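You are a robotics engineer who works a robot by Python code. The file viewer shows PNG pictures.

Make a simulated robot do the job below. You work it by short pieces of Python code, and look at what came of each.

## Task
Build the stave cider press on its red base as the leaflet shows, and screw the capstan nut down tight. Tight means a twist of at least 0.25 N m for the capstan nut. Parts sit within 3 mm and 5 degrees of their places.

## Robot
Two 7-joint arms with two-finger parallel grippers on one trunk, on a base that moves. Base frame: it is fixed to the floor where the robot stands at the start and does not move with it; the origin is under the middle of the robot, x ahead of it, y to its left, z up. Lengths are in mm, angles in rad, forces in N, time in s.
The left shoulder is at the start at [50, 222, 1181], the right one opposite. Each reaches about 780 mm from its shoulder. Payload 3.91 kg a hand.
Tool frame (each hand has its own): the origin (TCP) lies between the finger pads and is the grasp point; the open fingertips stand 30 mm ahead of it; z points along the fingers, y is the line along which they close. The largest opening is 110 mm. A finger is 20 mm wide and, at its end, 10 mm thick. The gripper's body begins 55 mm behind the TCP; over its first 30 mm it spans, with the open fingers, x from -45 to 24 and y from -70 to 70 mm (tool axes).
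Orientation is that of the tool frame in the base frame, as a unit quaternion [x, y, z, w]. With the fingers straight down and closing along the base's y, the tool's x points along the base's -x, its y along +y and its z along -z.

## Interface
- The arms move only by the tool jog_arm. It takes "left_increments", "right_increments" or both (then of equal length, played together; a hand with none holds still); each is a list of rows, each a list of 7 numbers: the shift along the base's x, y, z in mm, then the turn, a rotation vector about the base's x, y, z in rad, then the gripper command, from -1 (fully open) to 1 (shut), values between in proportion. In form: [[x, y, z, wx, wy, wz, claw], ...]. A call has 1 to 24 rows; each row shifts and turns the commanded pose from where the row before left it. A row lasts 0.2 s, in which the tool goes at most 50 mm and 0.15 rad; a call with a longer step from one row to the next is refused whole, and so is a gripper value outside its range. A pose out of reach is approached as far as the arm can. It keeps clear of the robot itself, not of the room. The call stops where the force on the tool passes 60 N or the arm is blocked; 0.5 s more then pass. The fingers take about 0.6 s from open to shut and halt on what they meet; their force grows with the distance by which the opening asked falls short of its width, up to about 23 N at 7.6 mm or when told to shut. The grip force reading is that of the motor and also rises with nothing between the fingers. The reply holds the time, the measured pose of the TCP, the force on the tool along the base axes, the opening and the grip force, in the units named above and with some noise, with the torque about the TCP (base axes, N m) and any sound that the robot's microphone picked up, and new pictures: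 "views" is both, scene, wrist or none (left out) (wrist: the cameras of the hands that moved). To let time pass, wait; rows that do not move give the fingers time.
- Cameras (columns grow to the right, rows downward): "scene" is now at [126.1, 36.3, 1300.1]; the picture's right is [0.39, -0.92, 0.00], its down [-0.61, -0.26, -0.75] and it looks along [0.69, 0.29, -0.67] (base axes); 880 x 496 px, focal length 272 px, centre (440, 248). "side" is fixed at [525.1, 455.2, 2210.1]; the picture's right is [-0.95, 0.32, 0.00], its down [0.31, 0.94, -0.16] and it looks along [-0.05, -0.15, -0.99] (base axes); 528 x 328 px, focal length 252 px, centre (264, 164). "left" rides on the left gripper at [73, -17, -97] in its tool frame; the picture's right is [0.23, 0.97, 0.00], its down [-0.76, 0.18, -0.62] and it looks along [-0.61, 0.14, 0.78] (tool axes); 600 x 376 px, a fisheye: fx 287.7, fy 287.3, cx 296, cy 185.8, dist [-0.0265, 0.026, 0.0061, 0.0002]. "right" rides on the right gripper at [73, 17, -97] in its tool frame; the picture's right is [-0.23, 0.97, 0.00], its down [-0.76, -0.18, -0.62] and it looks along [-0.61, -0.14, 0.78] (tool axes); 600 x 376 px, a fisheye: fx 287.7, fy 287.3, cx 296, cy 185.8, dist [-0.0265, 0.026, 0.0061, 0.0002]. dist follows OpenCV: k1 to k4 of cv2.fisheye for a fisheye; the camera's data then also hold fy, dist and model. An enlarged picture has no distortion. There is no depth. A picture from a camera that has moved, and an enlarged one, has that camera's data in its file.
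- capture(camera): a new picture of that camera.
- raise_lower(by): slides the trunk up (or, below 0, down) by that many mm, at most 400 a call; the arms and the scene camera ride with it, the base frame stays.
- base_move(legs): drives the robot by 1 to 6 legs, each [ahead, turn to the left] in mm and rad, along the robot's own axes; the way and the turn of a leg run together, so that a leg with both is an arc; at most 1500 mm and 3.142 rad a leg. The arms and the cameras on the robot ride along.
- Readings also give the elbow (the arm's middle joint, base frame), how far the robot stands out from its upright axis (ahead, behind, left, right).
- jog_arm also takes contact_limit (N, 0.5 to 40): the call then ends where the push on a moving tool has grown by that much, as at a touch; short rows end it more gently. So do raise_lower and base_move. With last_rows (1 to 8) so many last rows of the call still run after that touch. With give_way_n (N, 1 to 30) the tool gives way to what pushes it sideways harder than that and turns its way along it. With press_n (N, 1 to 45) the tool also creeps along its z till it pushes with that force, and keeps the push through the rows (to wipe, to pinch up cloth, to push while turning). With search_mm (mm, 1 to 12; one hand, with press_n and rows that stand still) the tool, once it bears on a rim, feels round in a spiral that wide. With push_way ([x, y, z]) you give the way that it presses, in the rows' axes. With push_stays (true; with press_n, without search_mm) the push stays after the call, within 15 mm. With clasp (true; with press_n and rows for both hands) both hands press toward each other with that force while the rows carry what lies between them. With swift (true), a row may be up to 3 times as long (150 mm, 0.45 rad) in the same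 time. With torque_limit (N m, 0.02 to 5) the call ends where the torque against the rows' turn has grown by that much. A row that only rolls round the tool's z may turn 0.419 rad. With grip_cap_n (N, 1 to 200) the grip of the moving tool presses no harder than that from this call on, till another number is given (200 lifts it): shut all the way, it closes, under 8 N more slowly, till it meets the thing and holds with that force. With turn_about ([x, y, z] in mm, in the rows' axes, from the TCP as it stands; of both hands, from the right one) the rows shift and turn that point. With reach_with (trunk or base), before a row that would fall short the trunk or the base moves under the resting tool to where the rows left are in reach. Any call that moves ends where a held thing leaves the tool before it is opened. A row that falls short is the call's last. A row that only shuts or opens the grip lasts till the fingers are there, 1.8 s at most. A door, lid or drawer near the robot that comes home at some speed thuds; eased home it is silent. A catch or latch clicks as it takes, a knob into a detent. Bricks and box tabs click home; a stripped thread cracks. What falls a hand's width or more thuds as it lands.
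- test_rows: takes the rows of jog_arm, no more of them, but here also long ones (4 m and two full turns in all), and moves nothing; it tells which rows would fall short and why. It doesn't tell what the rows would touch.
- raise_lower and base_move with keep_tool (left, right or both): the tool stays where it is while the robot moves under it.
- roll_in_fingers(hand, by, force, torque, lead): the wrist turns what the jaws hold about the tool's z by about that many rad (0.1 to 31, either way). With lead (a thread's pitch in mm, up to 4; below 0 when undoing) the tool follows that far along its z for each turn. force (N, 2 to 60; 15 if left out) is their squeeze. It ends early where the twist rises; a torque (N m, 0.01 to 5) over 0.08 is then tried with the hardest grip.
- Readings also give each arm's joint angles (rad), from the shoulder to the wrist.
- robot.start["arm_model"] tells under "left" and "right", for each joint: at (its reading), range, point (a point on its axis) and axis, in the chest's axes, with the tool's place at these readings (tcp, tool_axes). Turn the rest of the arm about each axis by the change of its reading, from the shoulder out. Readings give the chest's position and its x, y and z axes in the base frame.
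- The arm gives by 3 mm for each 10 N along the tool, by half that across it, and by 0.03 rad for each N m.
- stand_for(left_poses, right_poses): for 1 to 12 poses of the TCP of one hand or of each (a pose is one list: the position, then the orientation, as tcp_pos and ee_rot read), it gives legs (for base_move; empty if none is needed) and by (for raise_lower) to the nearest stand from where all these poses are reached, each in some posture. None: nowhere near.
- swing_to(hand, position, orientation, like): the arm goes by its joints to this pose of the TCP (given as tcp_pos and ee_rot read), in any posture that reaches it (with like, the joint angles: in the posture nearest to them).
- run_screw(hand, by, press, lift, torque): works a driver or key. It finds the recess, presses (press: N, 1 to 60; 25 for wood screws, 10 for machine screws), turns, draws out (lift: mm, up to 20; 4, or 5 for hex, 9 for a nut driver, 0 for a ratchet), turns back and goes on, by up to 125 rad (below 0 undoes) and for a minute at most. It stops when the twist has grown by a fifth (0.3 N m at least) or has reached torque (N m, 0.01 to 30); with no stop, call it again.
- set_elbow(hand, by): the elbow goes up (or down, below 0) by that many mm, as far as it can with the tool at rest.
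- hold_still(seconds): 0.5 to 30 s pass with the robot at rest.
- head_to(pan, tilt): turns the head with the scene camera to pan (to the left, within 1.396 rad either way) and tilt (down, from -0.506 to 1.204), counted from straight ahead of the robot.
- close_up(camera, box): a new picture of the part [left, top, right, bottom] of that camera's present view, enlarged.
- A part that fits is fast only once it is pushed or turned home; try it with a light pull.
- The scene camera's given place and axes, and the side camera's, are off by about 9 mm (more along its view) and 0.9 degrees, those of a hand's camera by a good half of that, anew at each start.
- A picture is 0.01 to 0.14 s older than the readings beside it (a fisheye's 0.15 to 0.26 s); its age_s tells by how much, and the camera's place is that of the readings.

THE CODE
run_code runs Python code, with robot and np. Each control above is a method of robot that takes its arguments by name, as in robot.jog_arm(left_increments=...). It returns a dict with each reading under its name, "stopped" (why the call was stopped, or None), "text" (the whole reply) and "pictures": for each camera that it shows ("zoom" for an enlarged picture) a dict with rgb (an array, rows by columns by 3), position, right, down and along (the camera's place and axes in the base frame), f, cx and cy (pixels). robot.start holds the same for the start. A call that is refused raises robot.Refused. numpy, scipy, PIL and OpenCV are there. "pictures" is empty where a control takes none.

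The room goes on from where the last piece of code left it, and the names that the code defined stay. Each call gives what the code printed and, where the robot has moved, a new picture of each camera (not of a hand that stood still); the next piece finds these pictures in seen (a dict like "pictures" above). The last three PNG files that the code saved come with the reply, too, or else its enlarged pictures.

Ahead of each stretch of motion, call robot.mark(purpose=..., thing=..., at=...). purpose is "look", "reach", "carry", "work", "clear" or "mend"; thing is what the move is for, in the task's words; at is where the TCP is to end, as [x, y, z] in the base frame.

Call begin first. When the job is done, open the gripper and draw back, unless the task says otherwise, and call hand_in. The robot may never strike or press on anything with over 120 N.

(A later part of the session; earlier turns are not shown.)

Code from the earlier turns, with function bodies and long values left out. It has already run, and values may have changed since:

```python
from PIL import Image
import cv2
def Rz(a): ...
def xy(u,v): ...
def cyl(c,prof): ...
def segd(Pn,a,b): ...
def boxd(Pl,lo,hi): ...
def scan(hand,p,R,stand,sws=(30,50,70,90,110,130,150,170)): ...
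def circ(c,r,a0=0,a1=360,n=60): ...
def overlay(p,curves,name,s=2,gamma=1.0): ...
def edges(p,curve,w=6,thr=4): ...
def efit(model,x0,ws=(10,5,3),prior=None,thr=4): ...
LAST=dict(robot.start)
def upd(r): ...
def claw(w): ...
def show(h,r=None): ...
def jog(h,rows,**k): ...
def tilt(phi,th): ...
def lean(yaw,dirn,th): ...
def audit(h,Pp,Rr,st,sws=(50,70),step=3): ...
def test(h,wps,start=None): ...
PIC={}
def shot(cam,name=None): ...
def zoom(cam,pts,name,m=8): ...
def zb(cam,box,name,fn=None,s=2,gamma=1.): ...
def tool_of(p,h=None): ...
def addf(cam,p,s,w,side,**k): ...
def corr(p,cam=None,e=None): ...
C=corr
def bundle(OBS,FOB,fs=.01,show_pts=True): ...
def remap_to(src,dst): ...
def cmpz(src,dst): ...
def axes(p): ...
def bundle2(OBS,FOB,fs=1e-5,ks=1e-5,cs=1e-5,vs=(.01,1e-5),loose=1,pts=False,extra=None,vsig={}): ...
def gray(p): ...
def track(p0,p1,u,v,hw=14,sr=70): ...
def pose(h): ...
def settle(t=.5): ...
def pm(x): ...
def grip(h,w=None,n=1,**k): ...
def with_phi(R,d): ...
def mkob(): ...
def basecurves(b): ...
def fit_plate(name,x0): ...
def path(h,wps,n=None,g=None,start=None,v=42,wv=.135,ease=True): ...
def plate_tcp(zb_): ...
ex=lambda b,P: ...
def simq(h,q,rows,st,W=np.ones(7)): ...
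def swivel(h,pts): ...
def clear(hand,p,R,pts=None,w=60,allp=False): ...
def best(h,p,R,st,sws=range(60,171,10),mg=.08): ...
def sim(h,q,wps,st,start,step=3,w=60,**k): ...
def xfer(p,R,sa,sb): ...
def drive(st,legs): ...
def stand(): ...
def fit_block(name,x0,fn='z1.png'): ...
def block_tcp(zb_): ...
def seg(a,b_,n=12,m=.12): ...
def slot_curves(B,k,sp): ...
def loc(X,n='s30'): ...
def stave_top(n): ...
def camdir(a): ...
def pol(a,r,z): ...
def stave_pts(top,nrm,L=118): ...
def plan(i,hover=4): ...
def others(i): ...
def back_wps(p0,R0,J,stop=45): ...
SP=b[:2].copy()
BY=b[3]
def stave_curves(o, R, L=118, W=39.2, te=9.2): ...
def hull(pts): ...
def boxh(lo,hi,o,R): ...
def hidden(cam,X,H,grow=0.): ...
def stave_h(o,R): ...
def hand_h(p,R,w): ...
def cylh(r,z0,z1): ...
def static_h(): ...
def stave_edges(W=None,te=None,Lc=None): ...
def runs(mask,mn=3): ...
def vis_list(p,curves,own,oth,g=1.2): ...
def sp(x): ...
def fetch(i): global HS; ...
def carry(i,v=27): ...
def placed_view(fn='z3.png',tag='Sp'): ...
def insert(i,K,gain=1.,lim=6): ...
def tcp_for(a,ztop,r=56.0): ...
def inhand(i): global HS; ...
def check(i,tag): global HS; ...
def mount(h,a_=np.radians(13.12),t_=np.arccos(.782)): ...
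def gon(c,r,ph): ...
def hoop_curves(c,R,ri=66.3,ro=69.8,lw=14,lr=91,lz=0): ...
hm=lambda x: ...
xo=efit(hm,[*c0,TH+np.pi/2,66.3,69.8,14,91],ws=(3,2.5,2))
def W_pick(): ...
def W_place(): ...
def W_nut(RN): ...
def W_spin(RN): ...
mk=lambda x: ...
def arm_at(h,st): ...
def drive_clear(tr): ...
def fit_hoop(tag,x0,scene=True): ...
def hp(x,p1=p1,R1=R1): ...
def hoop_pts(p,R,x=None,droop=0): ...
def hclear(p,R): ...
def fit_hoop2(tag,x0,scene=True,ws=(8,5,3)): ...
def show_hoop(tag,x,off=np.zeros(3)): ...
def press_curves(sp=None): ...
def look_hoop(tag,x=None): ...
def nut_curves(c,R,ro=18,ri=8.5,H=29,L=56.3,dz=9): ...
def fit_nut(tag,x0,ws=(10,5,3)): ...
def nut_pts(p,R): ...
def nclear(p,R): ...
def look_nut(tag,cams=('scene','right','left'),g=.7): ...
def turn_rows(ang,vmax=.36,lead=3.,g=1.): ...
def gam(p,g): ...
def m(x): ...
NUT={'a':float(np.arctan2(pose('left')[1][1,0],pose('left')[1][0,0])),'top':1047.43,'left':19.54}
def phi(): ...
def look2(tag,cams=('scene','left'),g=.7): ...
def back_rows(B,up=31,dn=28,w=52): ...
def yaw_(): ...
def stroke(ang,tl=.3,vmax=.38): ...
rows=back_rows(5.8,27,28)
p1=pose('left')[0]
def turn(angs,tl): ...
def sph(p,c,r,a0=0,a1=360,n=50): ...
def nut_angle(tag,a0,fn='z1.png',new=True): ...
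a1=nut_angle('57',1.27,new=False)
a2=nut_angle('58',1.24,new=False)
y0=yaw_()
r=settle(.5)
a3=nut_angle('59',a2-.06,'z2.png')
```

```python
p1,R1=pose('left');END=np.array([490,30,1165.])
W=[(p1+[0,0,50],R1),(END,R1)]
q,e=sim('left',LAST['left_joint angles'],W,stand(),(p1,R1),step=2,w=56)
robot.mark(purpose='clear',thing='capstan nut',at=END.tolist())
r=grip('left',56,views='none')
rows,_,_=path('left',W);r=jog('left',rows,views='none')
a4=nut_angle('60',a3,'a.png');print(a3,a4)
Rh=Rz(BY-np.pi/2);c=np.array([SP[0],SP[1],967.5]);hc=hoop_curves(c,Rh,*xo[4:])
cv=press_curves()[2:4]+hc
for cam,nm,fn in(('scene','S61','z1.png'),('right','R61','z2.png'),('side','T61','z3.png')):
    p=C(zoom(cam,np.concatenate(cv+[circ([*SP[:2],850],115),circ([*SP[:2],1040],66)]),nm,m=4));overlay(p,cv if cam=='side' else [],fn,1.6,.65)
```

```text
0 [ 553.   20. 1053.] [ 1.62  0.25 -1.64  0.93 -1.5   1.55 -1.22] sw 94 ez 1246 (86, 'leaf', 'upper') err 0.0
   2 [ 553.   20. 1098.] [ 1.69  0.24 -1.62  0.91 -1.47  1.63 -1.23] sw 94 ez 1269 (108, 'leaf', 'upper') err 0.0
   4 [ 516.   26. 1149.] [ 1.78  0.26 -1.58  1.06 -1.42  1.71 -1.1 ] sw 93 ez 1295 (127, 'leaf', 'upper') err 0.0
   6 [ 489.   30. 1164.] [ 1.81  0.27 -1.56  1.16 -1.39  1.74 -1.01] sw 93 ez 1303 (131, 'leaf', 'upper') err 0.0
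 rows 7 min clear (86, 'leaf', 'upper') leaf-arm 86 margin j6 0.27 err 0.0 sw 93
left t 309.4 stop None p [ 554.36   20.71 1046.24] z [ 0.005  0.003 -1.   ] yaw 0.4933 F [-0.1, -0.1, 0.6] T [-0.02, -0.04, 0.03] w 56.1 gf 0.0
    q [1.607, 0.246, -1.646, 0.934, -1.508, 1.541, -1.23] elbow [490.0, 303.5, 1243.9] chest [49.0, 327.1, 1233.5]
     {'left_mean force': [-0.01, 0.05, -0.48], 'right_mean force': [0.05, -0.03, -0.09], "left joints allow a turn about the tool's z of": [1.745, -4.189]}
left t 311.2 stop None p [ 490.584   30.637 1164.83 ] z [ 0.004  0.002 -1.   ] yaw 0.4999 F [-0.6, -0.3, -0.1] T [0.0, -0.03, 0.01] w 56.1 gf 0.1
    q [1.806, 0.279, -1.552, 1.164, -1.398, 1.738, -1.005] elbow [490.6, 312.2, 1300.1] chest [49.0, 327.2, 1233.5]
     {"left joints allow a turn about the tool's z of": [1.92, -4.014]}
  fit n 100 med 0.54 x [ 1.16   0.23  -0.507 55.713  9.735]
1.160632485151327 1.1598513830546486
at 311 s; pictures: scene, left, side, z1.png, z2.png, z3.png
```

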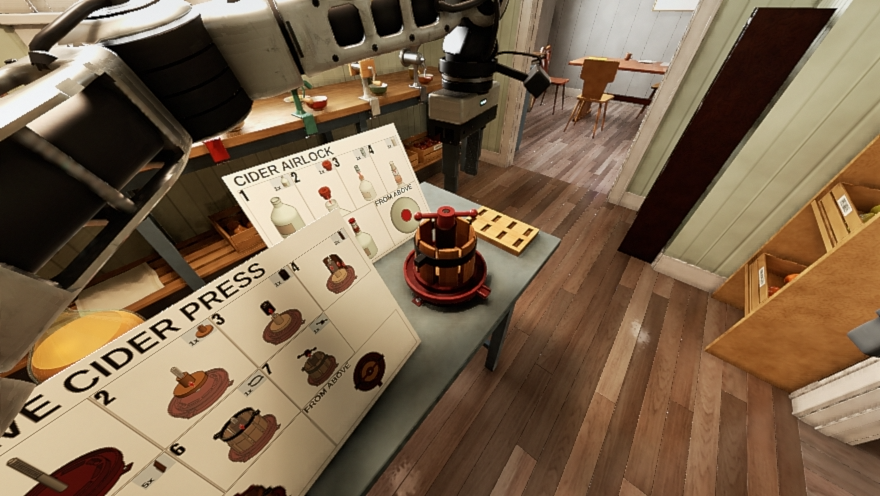

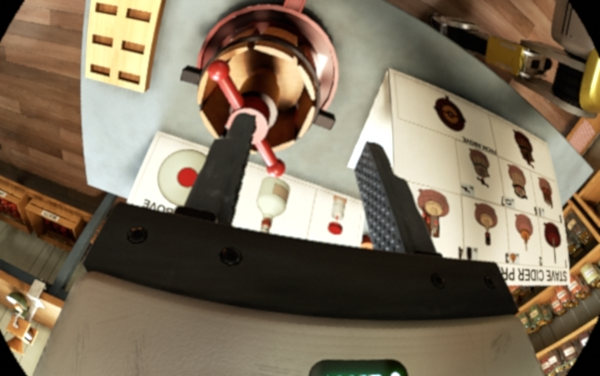

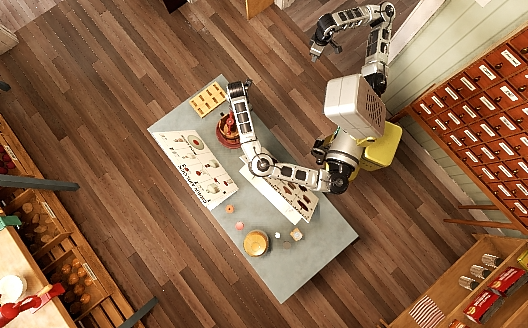

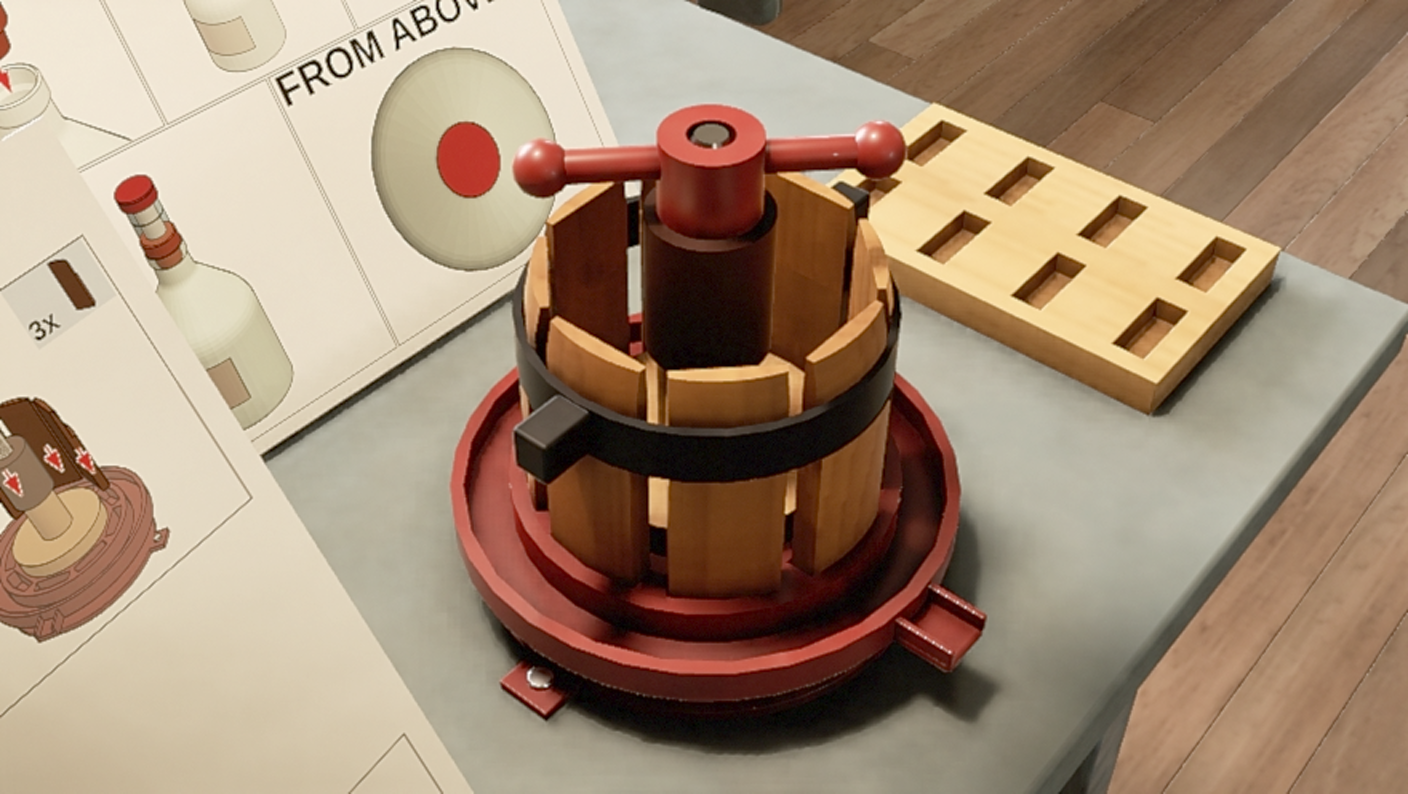

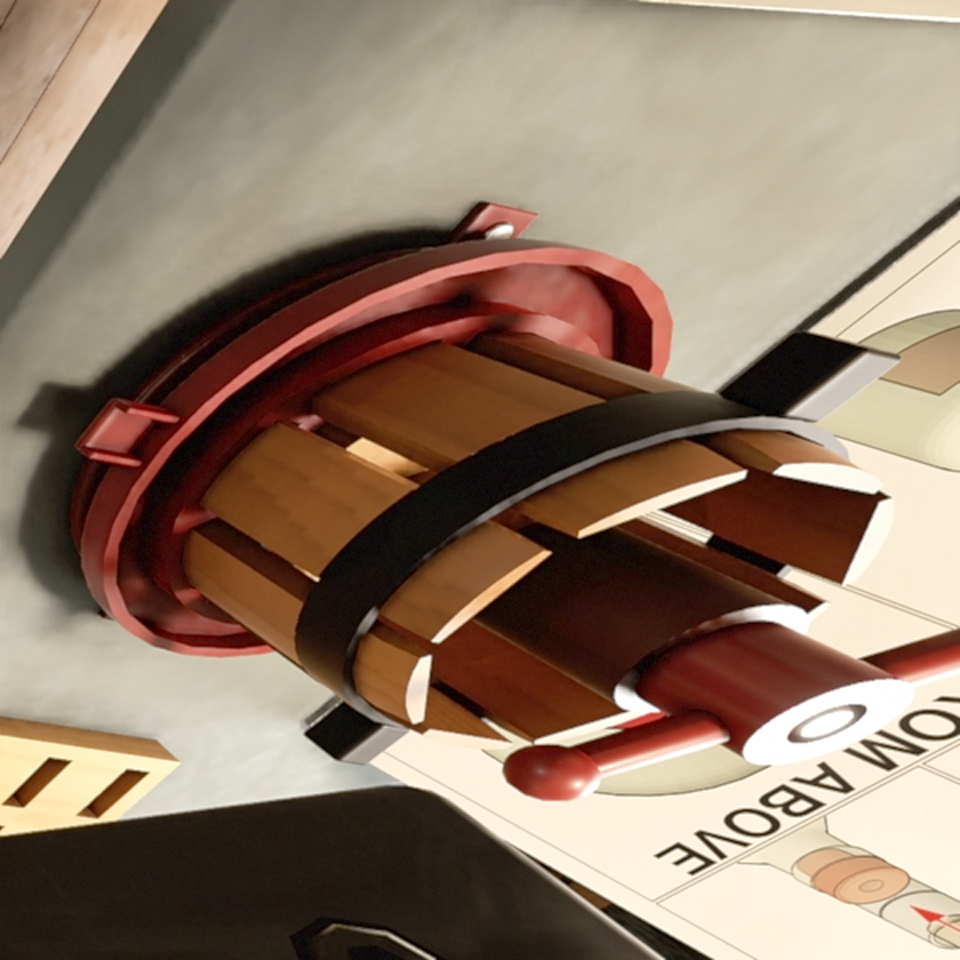

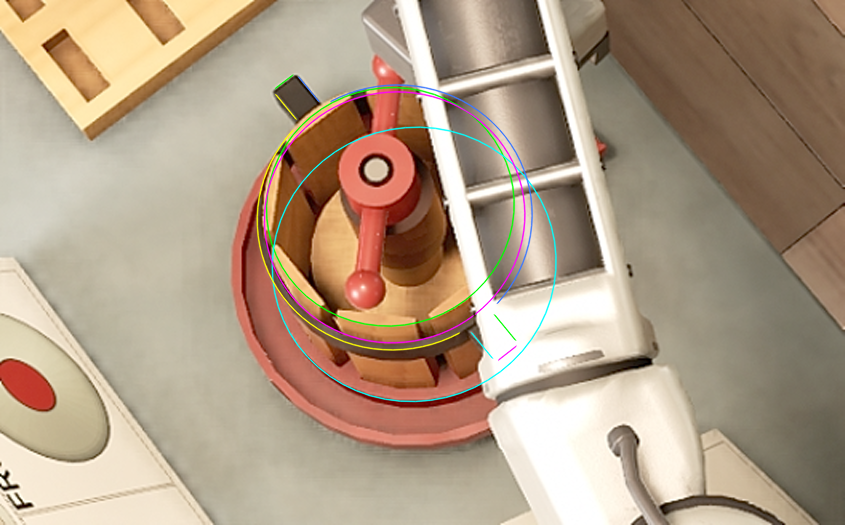

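```python
a=robot.start['pictures']['side']['rgb'];b_=shot('side')['rgb']
cr=lambda im:cv2.resize(np.ascontiguousarray(im[60:315,135:375]),None,fx=3.2,fy=3.2,interpolation=cv2.INTER_CUBIC)
Image.fromarray(np.concatenate([cr(a),cr(b_)],1)).save('z1.png')
```

```text
at 311 s; pictures: z1.png
```

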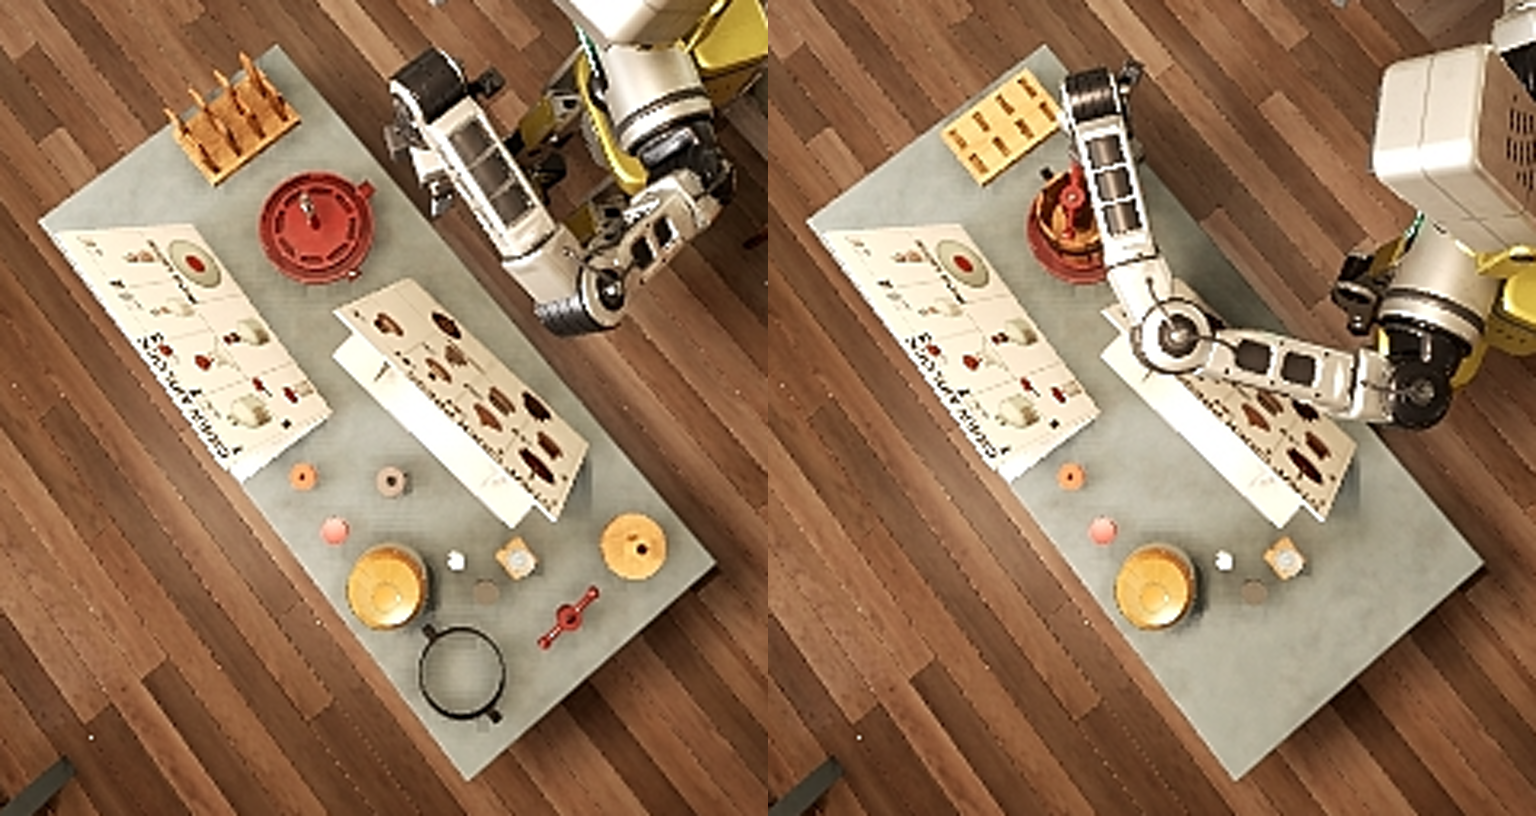

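Request:
hand_in()

```text
Handed in.
```

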